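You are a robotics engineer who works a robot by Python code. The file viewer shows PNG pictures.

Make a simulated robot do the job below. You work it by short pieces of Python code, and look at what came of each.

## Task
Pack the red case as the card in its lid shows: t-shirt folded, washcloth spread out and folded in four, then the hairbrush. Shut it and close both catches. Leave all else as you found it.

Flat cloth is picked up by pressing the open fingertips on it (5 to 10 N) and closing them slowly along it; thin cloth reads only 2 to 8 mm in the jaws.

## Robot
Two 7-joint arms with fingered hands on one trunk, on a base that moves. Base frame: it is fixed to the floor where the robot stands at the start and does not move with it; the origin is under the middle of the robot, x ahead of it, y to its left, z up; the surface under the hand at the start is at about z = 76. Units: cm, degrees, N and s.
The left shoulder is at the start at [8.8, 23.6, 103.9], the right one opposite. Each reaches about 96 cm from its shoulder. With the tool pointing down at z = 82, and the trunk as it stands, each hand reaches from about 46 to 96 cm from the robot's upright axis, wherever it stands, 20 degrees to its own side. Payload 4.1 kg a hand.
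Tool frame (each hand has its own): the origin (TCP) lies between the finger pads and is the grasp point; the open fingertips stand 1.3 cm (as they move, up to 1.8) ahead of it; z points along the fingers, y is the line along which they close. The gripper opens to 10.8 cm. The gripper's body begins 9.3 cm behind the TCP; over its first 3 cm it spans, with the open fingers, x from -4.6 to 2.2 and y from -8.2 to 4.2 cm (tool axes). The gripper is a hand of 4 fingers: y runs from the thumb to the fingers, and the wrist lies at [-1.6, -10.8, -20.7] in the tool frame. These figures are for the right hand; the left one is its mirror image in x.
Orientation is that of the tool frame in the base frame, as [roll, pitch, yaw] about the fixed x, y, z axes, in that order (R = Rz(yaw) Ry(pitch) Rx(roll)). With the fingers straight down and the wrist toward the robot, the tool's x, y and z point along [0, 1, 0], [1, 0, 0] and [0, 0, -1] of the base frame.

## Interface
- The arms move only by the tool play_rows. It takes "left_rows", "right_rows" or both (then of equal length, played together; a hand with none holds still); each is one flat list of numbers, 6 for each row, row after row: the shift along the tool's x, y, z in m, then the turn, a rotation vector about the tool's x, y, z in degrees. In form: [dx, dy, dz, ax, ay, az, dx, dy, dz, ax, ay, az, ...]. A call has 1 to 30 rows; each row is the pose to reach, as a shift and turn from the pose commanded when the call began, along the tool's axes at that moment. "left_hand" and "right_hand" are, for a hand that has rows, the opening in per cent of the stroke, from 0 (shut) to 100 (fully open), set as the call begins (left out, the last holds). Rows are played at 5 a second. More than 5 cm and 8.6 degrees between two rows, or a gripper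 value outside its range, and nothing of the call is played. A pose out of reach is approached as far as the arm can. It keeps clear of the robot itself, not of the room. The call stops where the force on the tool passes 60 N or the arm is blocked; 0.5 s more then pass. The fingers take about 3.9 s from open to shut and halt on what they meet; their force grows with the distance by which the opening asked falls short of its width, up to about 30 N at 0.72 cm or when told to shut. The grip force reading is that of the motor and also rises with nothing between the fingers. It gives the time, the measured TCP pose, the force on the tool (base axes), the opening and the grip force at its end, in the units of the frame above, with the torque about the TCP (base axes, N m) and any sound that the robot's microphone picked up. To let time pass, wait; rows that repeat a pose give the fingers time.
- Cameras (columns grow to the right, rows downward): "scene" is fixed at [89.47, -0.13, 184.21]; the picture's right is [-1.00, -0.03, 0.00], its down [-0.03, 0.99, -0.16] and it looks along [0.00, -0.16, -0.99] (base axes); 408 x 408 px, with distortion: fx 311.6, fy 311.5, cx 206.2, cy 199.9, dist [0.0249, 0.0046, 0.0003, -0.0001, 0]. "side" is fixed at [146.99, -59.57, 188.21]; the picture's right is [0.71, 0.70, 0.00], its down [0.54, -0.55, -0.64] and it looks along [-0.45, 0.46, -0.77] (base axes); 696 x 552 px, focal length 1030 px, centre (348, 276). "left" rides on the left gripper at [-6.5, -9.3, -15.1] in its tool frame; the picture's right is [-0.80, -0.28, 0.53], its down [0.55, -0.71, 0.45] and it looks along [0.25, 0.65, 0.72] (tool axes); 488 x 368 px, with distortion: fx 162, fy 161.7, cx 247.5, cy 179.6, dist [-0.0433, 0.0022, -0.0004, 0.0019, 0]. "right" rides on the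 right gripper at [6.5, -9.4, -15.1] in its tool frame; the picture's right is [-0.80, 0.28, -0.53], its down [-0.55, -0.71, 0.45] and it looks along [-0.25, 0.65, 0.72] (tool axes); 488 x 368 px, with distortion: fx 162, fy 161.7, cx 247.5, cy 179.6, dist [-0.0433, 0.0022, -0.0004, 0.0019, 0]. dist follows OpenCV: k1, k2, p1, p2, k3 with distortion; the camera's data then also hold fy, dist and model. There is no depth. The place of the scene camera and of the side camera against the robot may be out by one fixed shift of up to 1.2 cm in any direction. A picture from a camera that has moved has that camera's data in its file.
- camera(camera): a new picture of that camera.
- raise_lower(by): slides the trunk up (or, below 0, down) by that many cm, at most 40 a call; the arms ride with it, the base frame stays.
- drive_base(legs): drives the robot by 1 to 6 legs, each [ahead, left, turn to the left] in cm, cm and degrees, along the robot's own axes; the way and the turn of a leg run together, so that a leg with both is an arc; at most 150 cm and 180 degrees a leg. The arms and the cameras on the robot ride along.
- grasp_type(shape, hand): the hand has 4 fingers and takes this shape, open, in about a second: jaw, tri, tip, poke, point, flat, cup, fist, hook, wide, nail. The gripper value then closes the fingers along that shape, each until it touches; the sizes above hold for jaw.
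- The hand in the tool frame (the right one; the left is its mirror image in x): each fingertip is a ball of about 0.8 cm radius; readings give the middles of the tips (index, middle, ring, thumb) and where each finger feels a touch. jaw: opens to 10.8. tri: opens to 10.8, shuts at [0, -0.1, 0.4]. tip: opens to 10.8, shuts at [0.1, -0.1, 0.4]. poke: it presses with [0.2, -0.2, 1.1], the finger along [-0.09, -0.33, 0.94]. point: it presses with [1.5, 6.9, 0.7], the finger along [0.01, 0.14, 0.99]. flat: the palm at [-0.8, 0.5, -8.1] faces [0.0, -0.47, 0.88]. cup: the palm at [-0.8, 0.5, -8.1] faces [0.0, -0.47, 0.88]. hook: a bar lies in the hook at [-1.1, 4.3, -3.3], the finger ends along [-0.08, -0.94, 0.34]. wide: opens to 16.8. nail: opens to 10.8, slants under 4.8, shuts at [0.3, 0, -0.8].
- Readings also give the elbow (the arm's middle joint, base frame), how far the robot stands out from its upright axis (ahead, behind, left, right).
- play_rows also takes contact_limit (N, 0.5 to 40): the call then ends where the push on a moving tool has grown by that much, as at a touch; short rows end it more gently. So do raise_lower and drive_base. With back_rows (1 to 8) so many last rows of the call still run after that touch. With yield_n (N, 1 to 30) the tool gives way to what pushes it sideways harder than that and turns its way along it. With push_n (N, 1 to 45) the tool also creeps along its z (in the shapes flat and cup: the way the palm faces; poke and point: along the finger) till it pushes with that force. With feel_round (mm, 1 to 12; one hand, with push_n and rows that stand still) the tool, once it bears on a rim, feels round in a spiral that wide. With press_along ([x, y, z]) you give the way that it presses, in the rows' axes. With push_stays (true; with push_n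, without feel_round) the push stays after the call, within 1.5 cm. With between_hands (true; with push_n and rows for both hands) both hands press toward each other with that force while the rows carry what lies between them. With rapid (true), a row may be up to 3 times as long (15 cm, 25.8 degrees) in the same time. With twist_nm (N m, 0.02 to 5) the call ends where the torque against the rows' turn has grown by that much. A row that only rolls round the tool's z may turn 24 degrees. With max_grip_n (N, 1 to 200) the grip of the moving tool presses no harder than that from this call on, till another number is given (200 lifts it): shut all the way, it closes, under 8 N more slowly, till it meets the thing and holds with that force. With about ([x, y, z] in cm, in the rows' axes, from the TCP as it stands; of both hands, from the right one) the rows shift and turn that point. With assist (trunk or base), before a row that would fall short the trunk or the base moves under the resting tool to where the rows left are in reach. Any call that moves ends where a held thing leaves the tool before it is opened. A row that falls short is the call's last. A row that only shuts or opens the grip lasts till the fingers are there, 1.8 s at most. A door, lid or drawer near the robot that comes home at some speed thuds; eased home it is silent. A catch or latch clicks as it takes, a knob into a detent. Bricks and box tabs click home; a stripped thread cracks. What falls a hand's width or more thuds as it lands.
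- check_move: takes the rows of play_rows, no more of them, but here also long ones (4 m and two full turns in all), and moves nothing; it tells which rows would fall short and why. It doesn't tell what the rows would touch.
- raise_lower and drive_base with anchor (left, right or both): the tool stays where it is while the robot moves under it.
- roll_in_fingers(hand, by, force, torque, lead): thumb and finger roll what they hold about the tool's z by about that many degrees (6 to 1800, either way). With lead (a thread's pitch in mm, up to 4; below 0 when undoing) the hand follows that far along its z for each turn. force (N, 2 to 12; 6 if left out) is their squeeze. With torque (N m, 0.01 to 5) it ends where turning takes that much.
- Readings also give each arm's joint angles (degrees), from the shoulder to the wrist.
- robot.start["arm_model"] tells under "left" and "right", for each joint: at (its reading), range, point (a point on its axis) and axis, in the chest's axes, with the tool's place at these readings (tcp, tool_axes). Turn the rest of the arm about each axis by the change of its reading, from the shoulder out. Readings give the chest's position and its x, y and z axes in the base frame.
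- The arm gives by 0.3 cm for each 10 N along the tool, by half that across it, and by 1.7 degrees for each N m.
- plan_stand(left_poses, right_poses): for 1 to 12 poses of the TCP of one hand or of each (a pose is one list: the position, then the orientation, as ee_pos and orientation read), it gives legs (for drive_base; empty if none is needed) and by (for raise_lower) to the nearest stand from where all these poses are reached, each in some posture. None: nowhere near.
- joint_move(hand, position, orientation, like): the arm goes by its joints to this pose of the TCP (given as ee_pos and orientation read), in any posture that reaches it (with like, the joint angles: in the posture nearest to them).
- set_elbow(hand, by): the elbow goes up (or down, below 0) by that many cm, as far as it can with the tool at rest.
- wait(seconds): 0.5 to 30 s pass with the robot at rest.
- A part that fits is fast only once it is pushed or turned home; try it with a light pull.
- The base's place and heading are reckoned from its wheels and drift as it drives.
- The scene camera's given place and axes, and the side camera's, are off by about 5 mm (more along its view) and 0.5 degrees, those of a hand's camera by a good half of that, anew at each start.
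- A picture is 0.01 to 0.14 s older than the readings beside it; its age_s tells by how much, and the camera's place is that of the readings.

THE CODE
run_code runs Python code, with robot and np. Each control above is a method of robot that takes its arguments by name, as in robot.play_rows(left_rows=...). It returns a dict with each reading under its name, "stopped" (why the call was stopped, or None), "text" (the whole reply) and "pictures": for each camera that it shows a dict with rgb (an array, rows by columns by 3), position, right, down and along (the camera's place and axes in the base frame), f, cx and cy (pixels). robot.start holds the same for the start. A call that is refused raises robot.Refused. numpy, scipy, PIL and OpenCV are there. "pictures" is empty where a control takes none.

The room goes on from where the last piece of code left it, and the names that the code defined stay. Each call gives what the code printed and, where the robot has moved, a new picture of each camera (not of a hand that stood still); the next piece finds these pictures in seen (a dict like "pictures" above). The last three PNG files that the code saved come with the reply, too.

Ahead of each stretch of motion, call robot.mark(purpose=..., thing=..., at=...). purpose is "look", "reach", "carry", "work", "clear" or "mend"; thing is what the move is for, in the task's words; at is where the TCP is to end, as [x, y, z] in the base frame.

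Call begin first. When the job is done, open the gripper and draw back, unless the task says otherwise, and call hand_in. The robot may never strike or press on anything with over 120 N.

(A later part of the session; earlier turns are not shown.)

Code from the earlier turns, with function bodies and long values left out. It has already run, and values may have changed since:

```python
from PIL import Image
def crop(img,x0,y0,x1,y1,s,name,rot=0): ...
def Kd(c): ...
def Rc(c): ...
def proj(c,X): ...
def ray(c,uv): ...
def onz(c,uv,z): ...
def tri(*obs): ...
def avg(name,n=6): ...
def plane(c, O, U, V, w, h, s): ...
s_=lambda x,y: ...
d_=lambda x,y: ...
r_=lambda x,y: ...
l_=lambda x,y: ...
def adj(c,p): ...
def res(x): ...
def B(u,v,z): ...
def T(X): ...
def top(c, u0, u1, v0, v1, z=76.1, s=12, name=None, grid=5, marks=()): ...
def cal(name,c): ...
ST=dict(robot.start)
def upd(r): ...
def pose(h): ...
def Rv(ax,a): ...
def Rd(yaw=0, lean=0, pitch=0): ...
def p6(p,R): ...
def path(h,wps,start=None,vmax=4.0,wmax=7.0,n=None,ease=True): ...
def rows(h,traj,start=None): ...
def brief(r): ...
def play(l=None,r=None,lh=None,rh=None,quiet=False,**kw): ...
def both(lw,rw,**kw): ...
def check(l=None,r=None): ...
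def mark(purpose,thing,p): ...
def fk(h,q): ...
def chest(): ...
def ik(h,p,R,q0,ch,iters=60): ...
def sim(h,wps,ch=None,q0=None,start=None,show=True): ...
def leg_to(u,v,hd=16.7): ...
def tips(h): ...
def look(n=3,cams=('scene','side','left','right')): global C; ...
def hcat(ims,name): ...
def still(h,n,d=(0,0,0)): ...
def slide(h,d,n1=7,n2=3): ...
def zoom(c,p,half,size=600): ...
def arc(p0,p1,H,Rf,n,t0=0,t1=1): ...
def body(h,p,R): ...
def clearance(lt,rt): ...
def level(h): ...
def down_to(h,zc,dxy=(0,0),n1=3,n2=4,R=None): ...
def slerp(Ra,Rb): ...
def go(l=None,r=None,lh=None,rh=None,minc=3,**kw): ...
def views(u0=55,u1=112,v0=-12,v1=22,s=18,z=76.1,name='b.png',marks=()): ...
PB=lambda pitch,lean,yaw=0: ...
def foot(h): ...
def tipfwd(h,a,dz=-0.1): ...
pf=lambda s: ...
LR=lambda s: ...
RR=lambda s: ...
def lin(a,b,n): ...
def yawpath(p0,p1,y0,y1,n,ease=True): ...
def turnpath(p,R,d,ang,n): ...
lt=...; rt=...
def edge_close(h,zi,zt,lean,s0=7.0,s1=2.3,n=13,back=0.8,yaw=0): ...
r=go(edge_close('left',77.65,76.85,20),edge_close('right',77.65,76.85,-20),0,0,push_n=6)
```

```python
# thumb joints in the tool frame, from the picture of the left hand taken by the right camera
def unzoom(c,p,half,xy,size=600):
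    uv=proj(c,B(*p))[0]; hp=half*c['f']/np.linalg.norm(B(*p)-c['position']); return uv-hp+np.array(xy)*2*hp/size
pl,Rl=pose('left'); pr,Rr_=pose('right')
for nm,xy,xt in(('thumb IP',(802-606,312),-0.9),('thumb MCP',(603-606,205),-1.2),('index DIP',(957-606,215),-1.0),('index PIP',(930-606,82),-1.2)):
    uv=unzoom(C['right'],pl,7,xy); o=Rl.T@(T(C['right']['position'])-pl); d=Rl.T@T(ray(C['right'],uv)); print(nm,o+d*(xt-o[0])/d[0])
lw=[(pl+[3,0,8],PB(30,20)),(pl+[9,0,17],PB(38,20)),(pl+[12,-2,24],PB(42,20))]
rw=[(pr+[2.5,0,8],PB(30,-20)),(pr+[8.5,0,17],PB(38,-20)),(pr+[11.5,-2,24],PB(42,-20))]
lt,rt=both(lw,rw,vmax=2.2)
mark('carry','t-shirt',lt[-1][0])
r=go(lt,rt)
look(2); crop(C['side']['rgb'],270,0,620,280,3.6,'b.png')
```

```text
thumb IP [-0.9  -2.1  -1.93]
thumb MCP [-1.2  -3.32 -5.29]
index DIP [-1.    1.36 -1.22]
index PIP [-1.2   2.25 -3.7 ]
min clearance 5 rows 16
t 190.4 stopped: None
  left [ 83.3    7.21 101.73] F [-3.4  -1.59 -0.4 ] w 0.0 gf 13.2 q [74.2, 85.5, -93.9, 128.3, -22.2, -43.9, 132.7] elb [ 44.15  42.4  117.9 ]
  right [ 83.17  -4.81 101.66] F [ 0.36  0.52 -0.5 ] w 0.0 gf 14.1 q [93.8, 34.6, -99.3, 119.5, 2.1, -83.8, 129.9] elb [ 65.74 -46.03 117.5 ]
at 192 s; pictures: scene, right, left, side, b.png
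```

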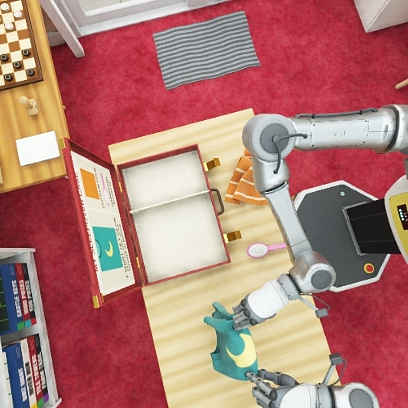

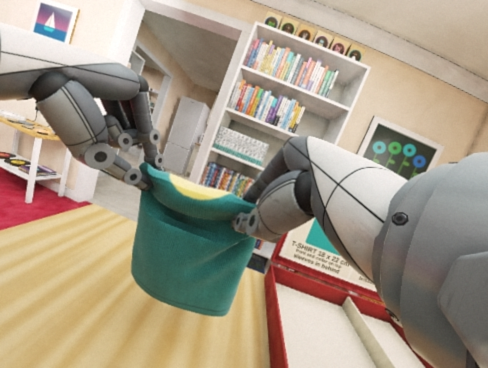

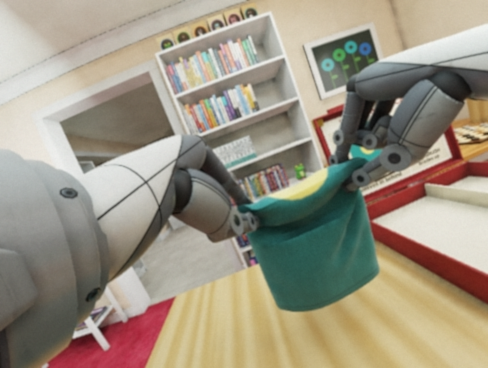

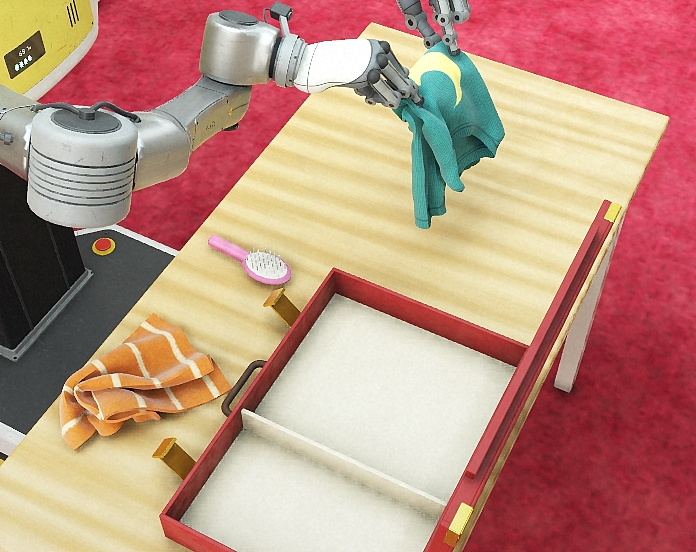

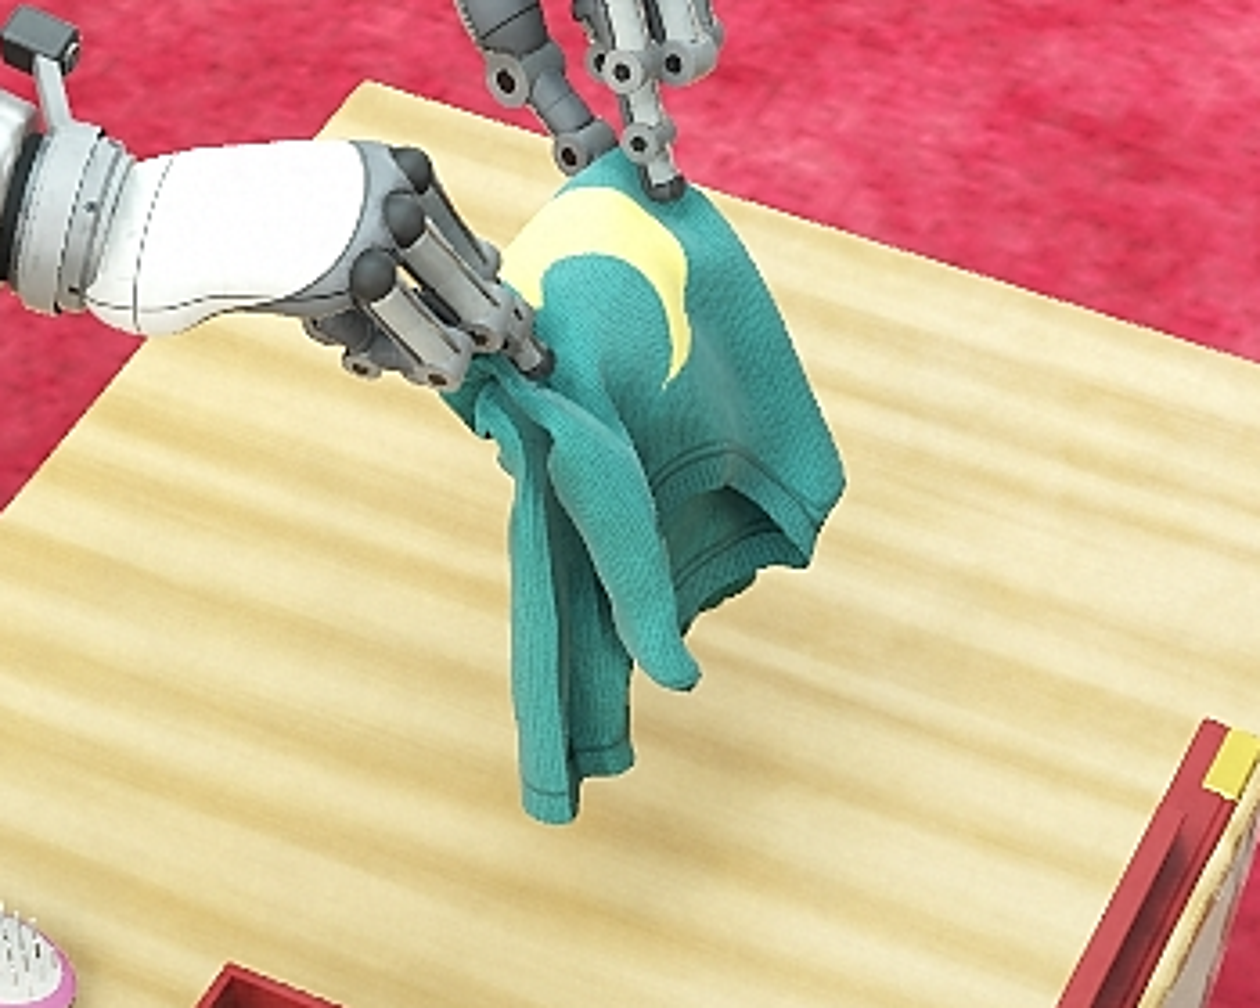

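```python
def triT(*obs):
    X,e=tri(*[(C[k],uv) for k,uv in obs]); return T(X).round(1),np.round(e,1)
crop(C['scene']['rgb'],190,285,290,395,9,'a.png')
hcat([Image.fromarray(C['left']['rgb']).crop((230,140,400,330)).resize((680,760),Image.BICUBIC),Image.fromarray(C['right']['rgb']).crop((115,140,285,330)).resize((680,760),Image.BICUBIC)],'c.png')
print('hem right',triT(('side',(422,228)),('right',(225,316)),('left',(378,272))))
print('hem left',triT(('right',(131,277)),('left',(281,309))))
print('shoulder right',triT(('side',(270+690/3.6,685/3.6)),('scene',(204,320))))
print('shoulder left',triT(('side',(270+812/3.6,560/3.6)),('scene',(210,353))))
print(tips('left')[[0,3]],tips('right')[[0,3]])
```

```text
hem right (array([87.6, -8.1, 82.6]), array([0.2, 0.1, 0.1]))
hem left (array([88.3,  8.8, 81.9]), array([0.2, 0.2]))
shoulder right (array([92.2, -6.1, 90.5]), array([0., 0.]))
shoulder left (array([93.1,  3.3, 89.4]), array([0.2, 0.2]))
[[ 83.95   6.8  101.91]
 [ 82.44   7.01 100.44]] [[ 83.97  -4.44 101.73]
 [ 82.42  -4.58 100.46]]
at 192 s; pictures: a.png, c.png
```

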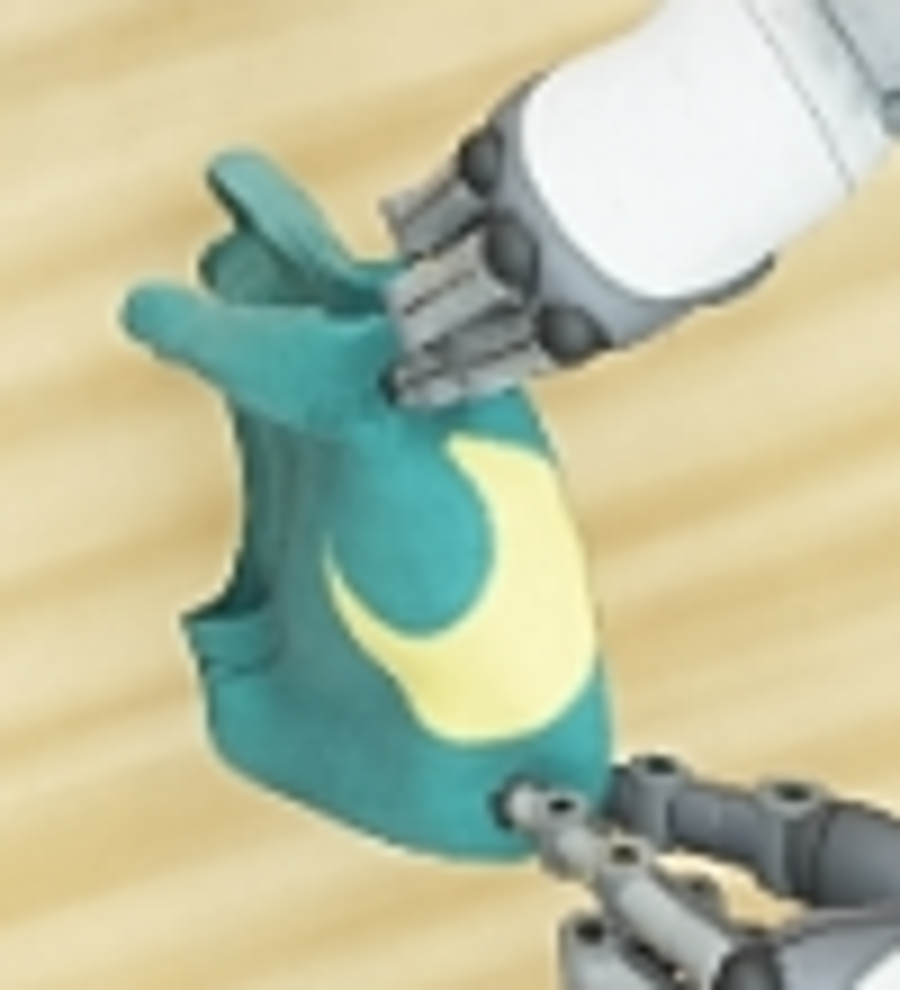

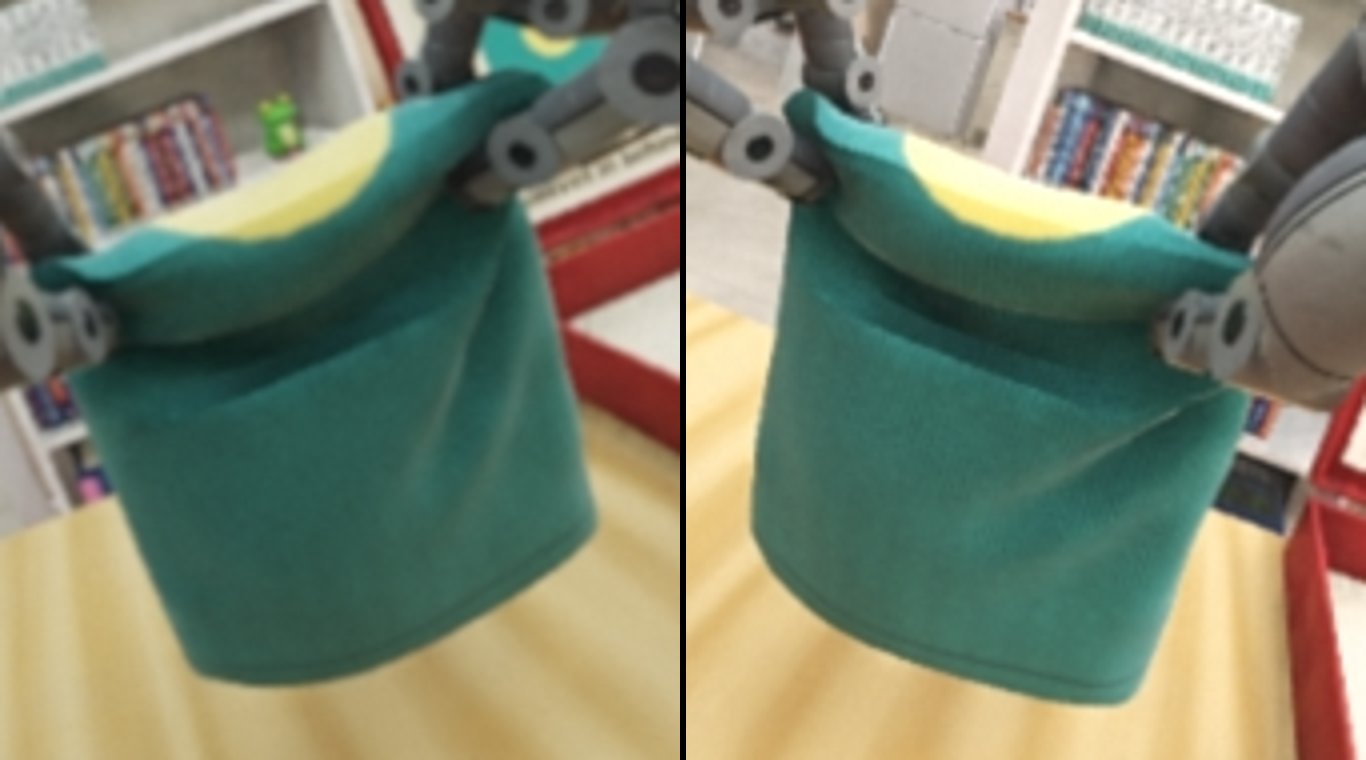

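```python
pl,Rl=pose('left'); pr,Rr_=pose('right'); half=(pl[1]-pr[1])/2
def pair(wps,lean=20):
    return ([((u,v+half,z),PB(pt,lean)) for u,v,z,pt in wps],[((u,v-half,z),PB(pt,-lean)) for u,v,z,pt in wps])
lw,rw=pair([(86,-8,104.5,40),(92,-25,105,36),(98.5,-31.2,103.5,32),(100.8,-31.2,98.2,29)])
lt,rt=both(lw,rw,vmax=2.4)
mark('carry','t-shirt',lt[-1][0])
r=go(lt,rt)
look(2); crop(C['side']['rgb'],200,150,620,552,2.8,'b.png')
hcat([Image.fromarray(C['left']['rgb']).crop((200,120,440,360)).resize((720,720),Image.BICUBIC),Image.fromarray(C['right']['rgb']).crop((70,120,310,360)).resize((720,720),Image.BICUBIC)],'c.png')
```

```text
NOT MOVED ['left hand would fall short: row 12, 13, 14, 15, 16, 17, 18, 19, 20, 21, 22, 23 (row 12: the arm would meet the other arm; short by 0.5 cm and 0.0 degrees; another posture of the arm reaches the last pose; with assist the robot looks for a place from which the rows are in reach)\nleft fingertips at the last pose, as now bent (base frame): [[104.6, 4.6, 98.1], [100.2, 6.9, 103.0], [99.4, 8.7, 103.0], [102.8, 4.4, 97.1]]'] [5, 5, 5, 5, 5, 5, 5, 5, 5, 5, 5, 5, 5, 5, 5, 5, 5, 5, 5, 5, 5, 5, 5]
at 192 s; pictures: scene, side, b.png, c.png
```

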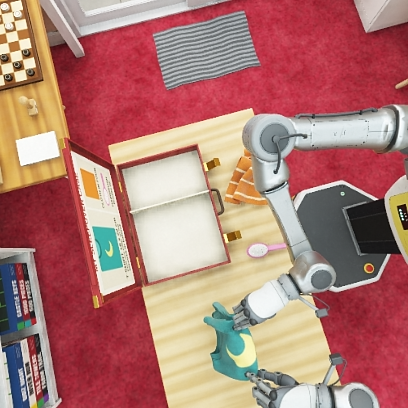

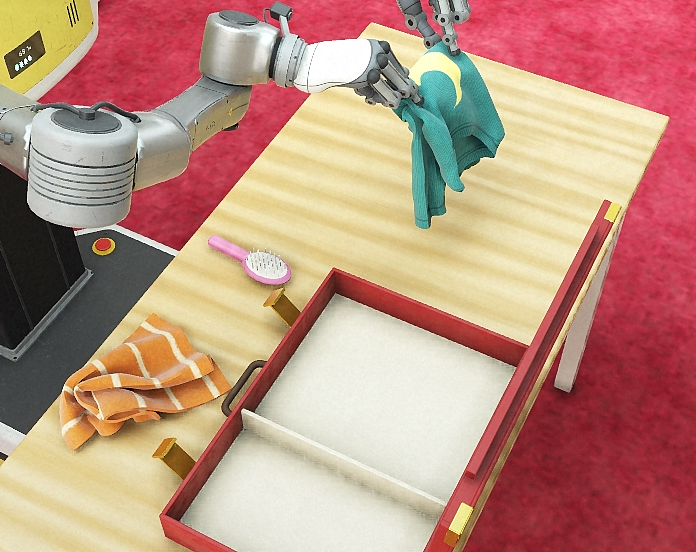

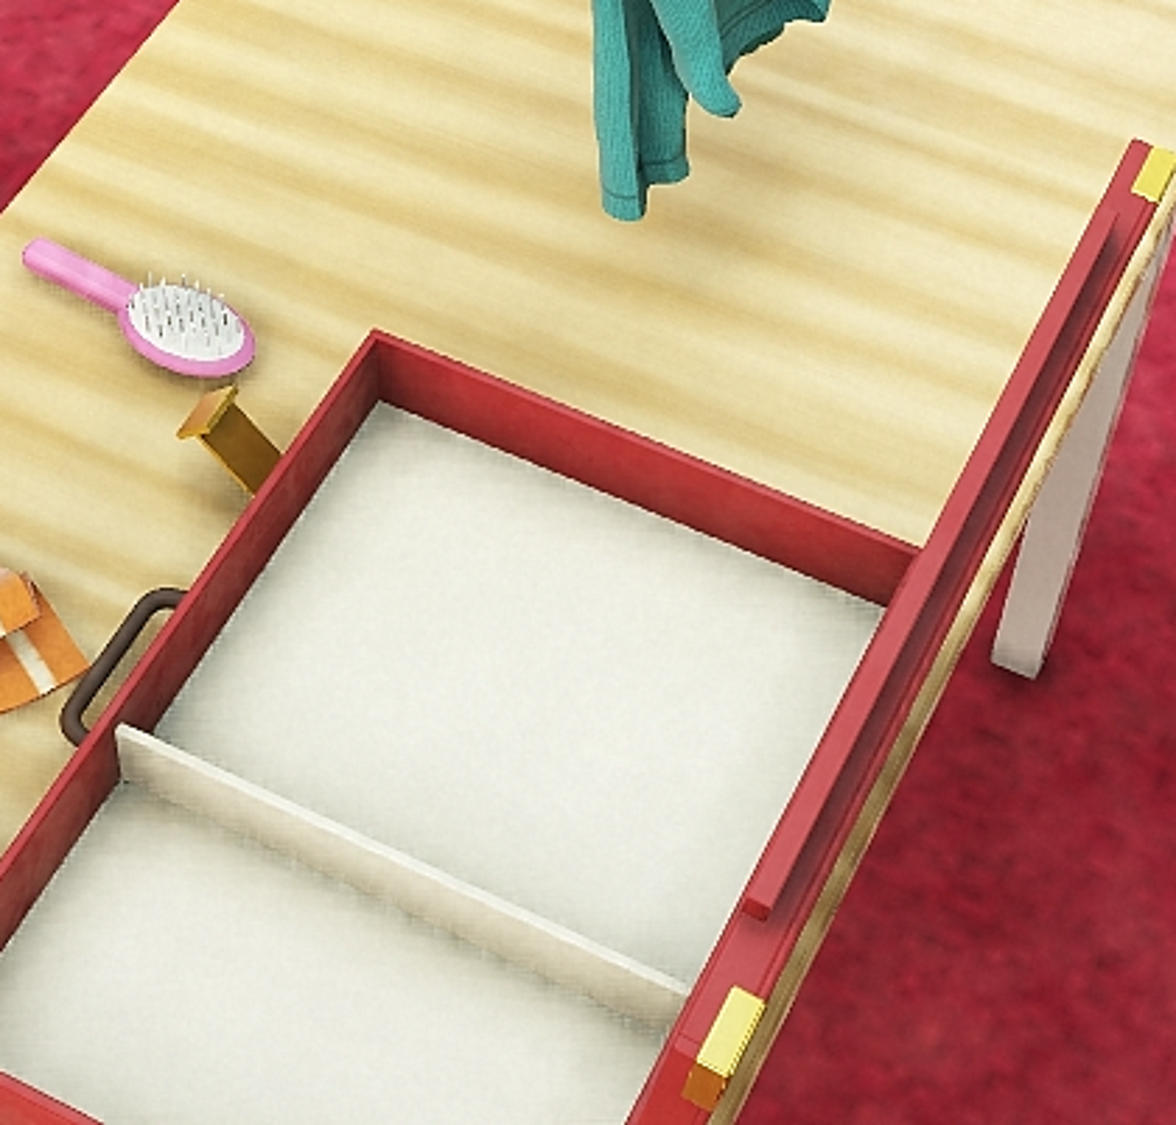

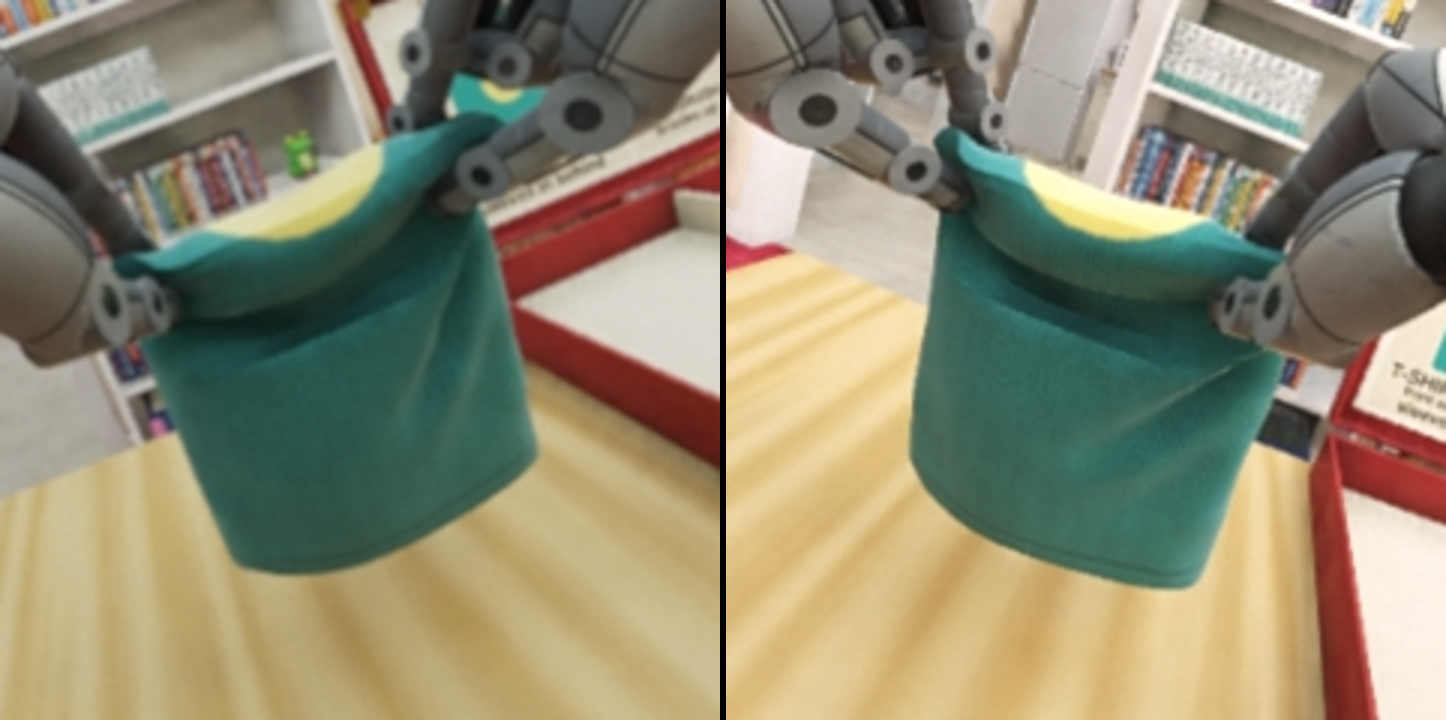

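```python
def go(l=None,r=None,lh=None,rh=None,minc=3,**kw):
    n=max(len(l or []),len(r or [])); idx=np.unique(np.linspace(0,n-1,min(n,30)).round().astype(int)); a={}
    if l: a['left_rows']=rows('left',[l[min(i,len(l)-1)] for i in idx])
    if r: a['right_rows']=rows('right',[r[min(i,len(r)-1)] for i in idx])
    x=robot.check_move(**a); cl=clearance(l or [pose('left')],r or [pose('right')])
    if not x['text'].startswith('every') or min(cl)<minc:
        print('NOT MOVED',x['text'],cl); return None
    print('min clearance',min(cl),'rows',n)
    return play(l,r,lh,rh,**kw)
mark('carry','t-shirt',lt[-1][0])
r=go(lt,rt)
if r:
    look(2); crop(C['side']['rgb'],200,150,620,552,2.8,'b.png')
    hcat([Image.fromarray(C['left']['rgb']).crop((200,120,440,360)).resize((720,720),Image.BICUBIC),Image.fromarray(C['right']['rgb']).crop((70,120,310,360)).resize((720,720),Image.BICUBIC)],'c.png')
```

```text
min clearance 5 rows 23
t 197.4 stopped: None
  left [100.86 -25.18  98.15] F [-0.75 -0.4   0.2 ] w 0.0 gf 13.6 q [91.9, 30.3, -96.2, 84.3, 18.0, -48.3, 119.3] elb [ 65.95  13.1  115.7 ]
  right [100.9  -37.33  98.18] F [ 0.57  0.14 -0.2 ] w 0.0 gf 13.6 q [82.2, 66.8, -96.9, 94.1, 2.7, -22.7, 122.6] elb [ 55.3  -65.87 116.9 ]
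at 198 s; pictures: scene, right, left, side, b.png, c.png
```

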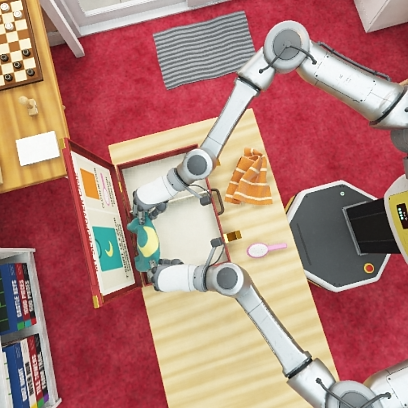

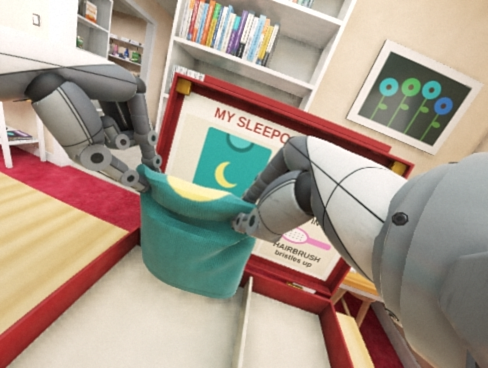

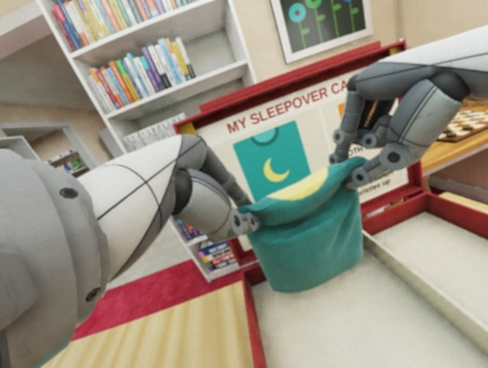

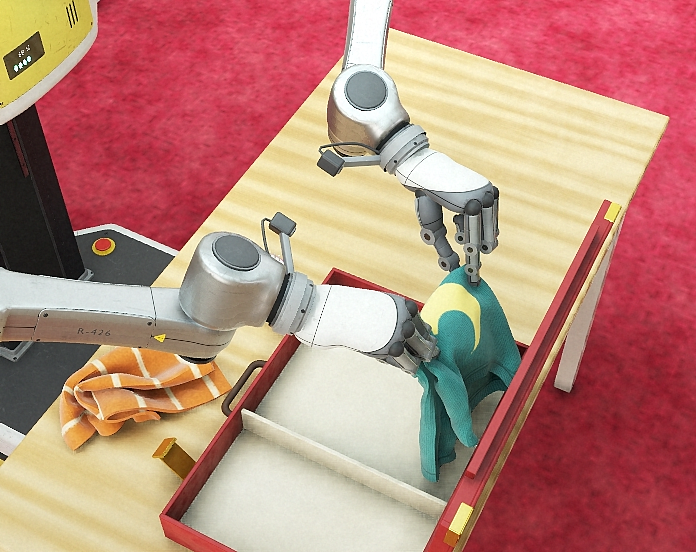

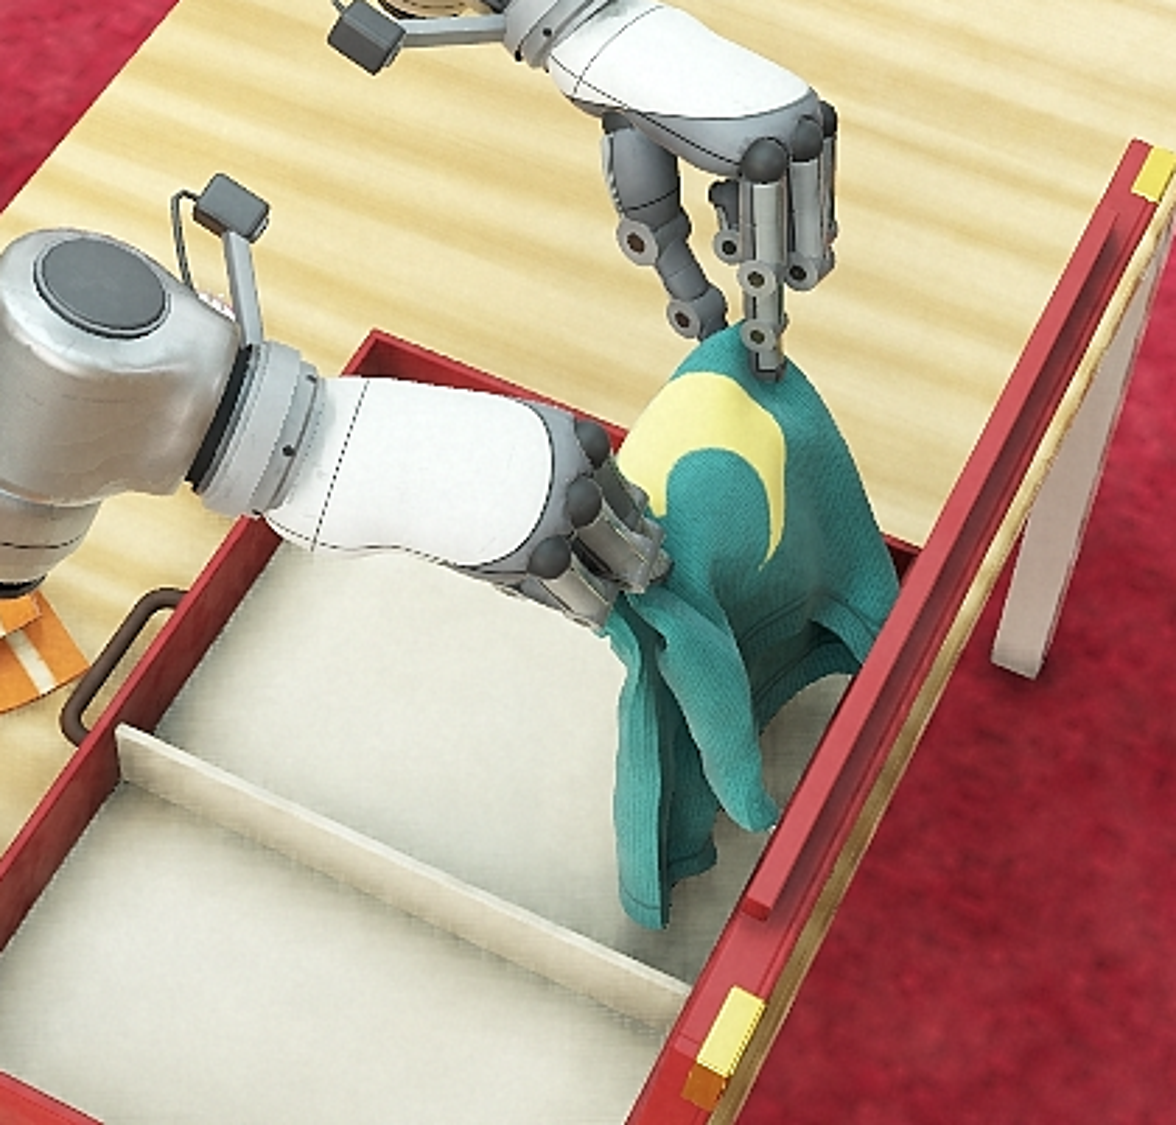

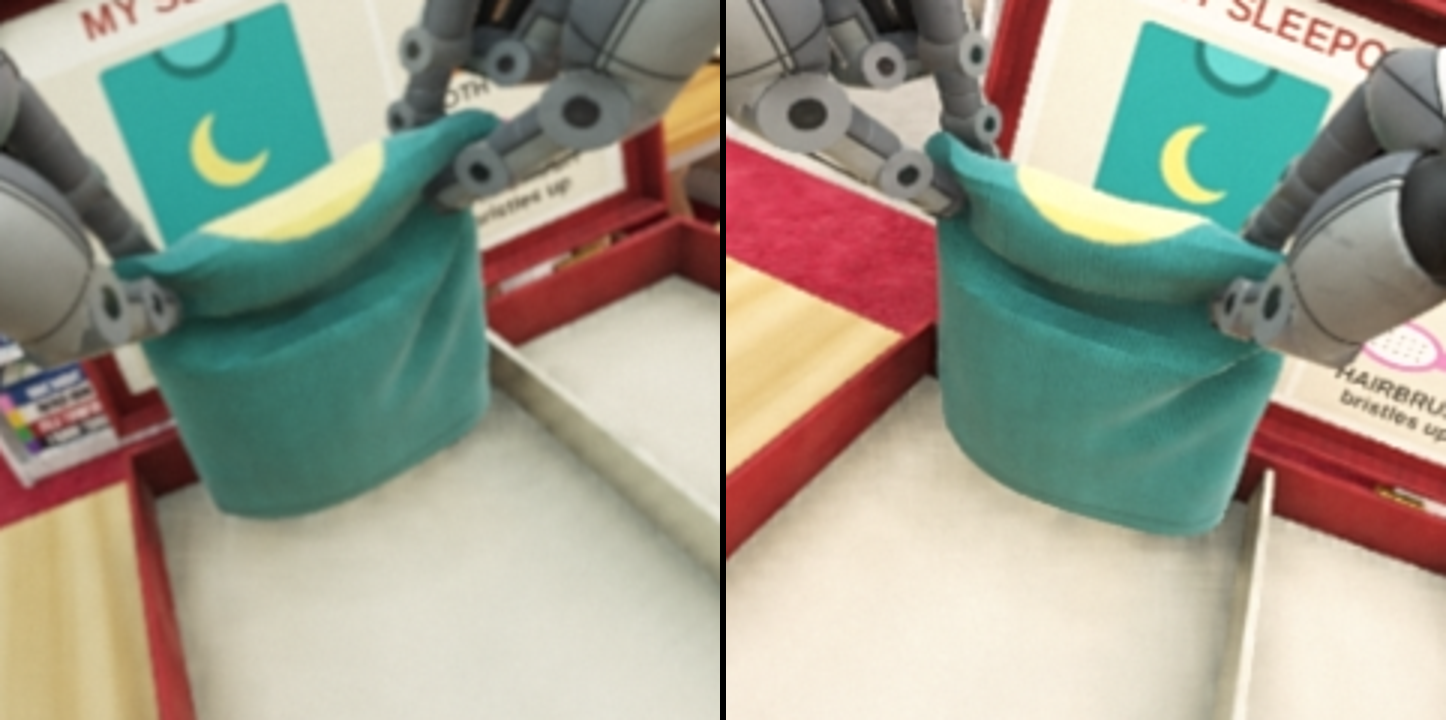

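```python
lc=lambda x,y:('left',(200+x/3,120+y/3)); rc=lambda x,y:('right',(70+(x-726)/3,120+y/3)); sc=lambda x,y:('side',(200+x/2.8,150+y/2.8))
print('hem right',triT(sc(660,928),lc(487,418),rc(1218,525)))
print('hem left',triT(lc(218,510),rc(944,420)))
print('floor BL',triT(lc(157,495),rc(938,376)))
print('div top back',triT(lc(487,330),rc(1269,470)))
```

```text
hem right (array([104.9, -40.9,  77.8]), array([0.5, 0.7, 0.6]))
hem left (array([104.5, -23.3,  78.6]), array([0.1, 0.1]))
floor BL (array([109.5, -19. ,  75.3]), array([0., 0.]))
div top back (array([106.7, -43. ,  82. ]), array([0.3, 0.3]))
at 198 s; pictures: none, as the robot has not moved
```

```python
def pair(wps):
    return ([((u,v+half,z),PB(pt,ln)) for u,v,z,pt,ln in wps],[((u,v-half,z),PB(pt,-ln)) for u,v,z,pt,ln in wps])
lw,rw=pair([(100.1,-31.3,96.4,31,20),(97.2,-31.4,92.6,34,20),(92.8,-31.5,87.4,32,19),(89,-31.6,82.6,21,18),(86.9,-31.6,79.5,9,17.5)])
lt,rt=both(lw,rw,vmax=1.6)
mark('carry','t-shirt',lt[-1][0])
r=go(lt,rt,contact_limit=None) if False else go(lt,rt)
if r:
    look(2); crop(C['side']['rgb'],200,200,560,552,3.2,'b.png'); views(75,112,-50,-15,s=18,z=77,name='a.png')
```

```text
min clearance 4 rows 19
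t 202.4 stopped: None
  left [ 86.9  -25.73  79.51] F [-1.66  1.44 -0.1 ] w 0.0 gf 13.7 q [81.0, 27.6, -99.4, 98.3, 23.4, -58.9, 123.2] elb [ 65.61  13.72 107.6 ]
  right [ 86.9  -37.71  79.65] F [0.16 1.93 0.9 ] w 0.0 gf 13.3 q [74.4, 68.8, -106.4, 109.9, 8.1, -31.3, 120.9] elb [ 53.31 -67.99 113.3 ]
at 203 s; pictures: scene, right, left, side, b.png, a.png
```

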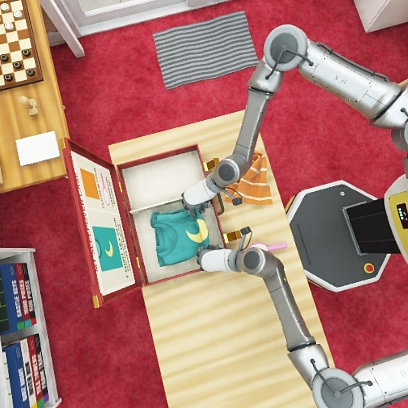

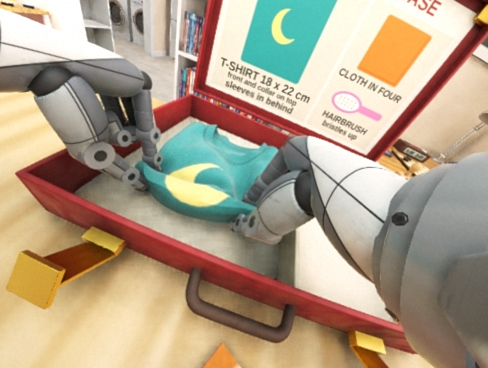

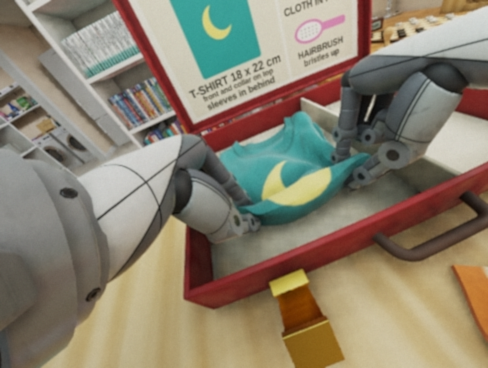

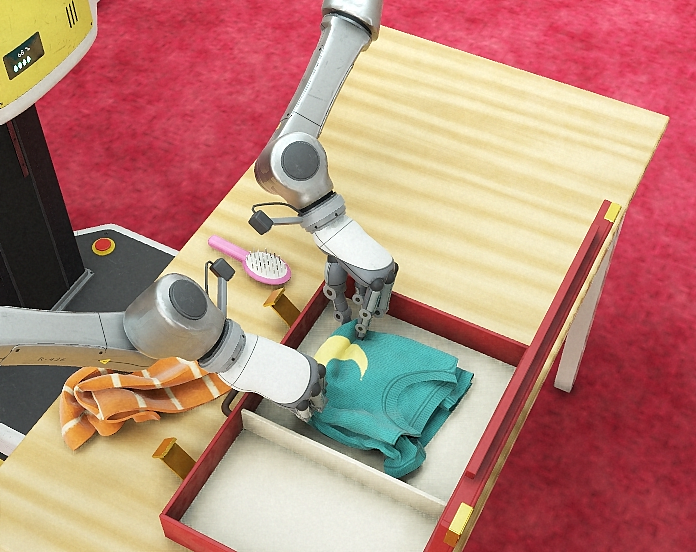

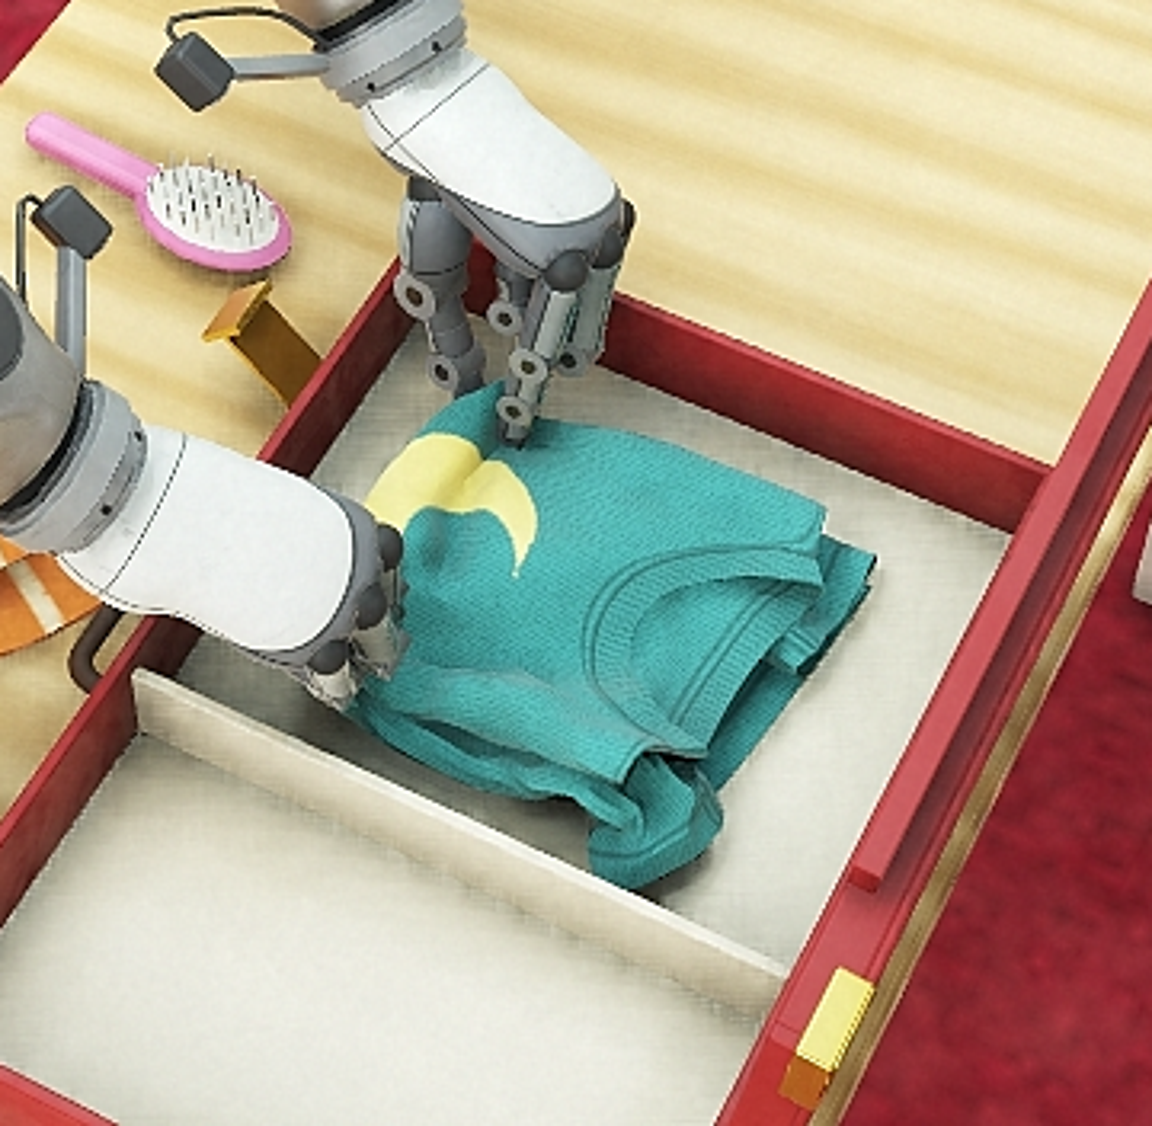

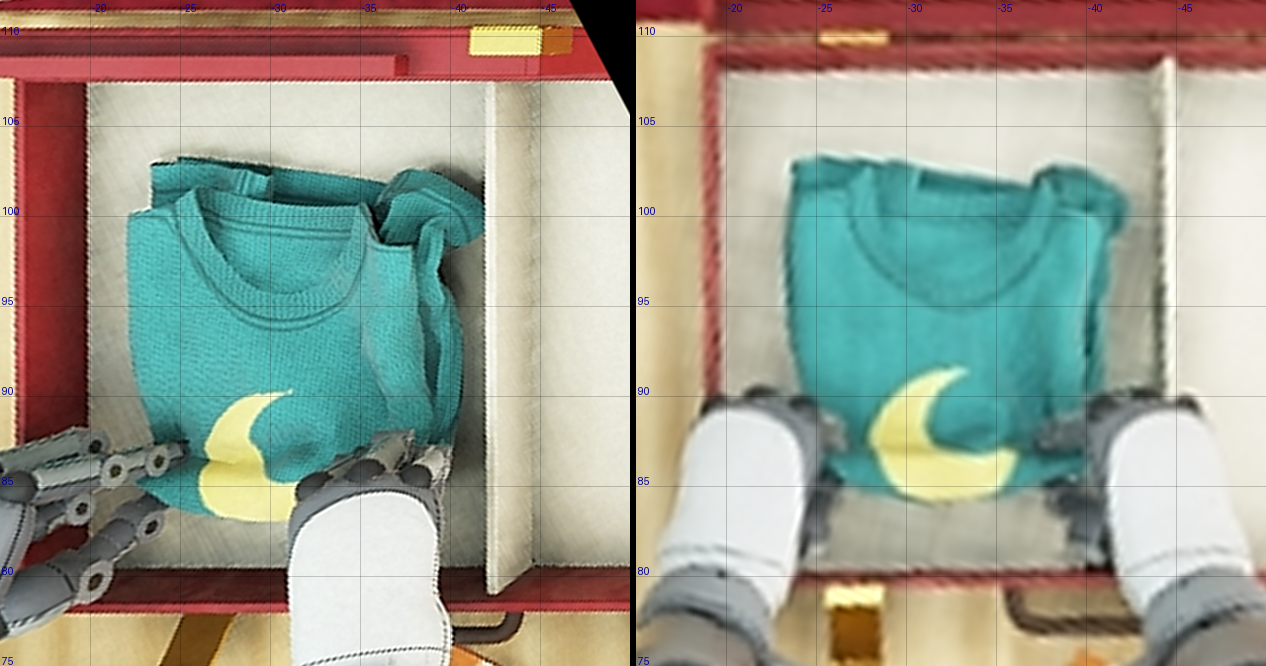

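```python
pl,Rl=pose('left'); pr,Rr_=pose('right')
lt,rt=both([(pl+[-1.4,0.1,0.1],PB(2,17.5))],[(pr+[-2.1,0,0],PB(2,-17.5))],vmax=0.5)
mark('carry','t-shirt',lt[-1][0])
r=go(lt,rt)
if r:
    look(2); crop(C['side']['rgb'],290,290,500,500,5.5,'b.png'); views(75,112,-50,-15,s=18,z=77,name='a.png')
```

```text
min clearance 4 rows 6
t 205.2 stopped: None
  left [ 85.49 -25.56  79.58] F [ 0.04  1.87 -0.2 ] w 0.0 gf 13.9 q [82.6, 28.4, -98.4, 99.9, 32.6, -57.5, 119.8] elb [ 65.76  13.89 108.9 ]
  right [ 84.78 -37.54  79.58] F [1.49 0.8  1.2 ] w 0.0 gf 13.2 q [80.6, 69.3, -112.1, 113.0, 19.4, -30.0, 116.5] elb [ 53.68 -67.47 115.9 ]
at 205 s; pictures: scene, right, left, side, b.png, a.png
```

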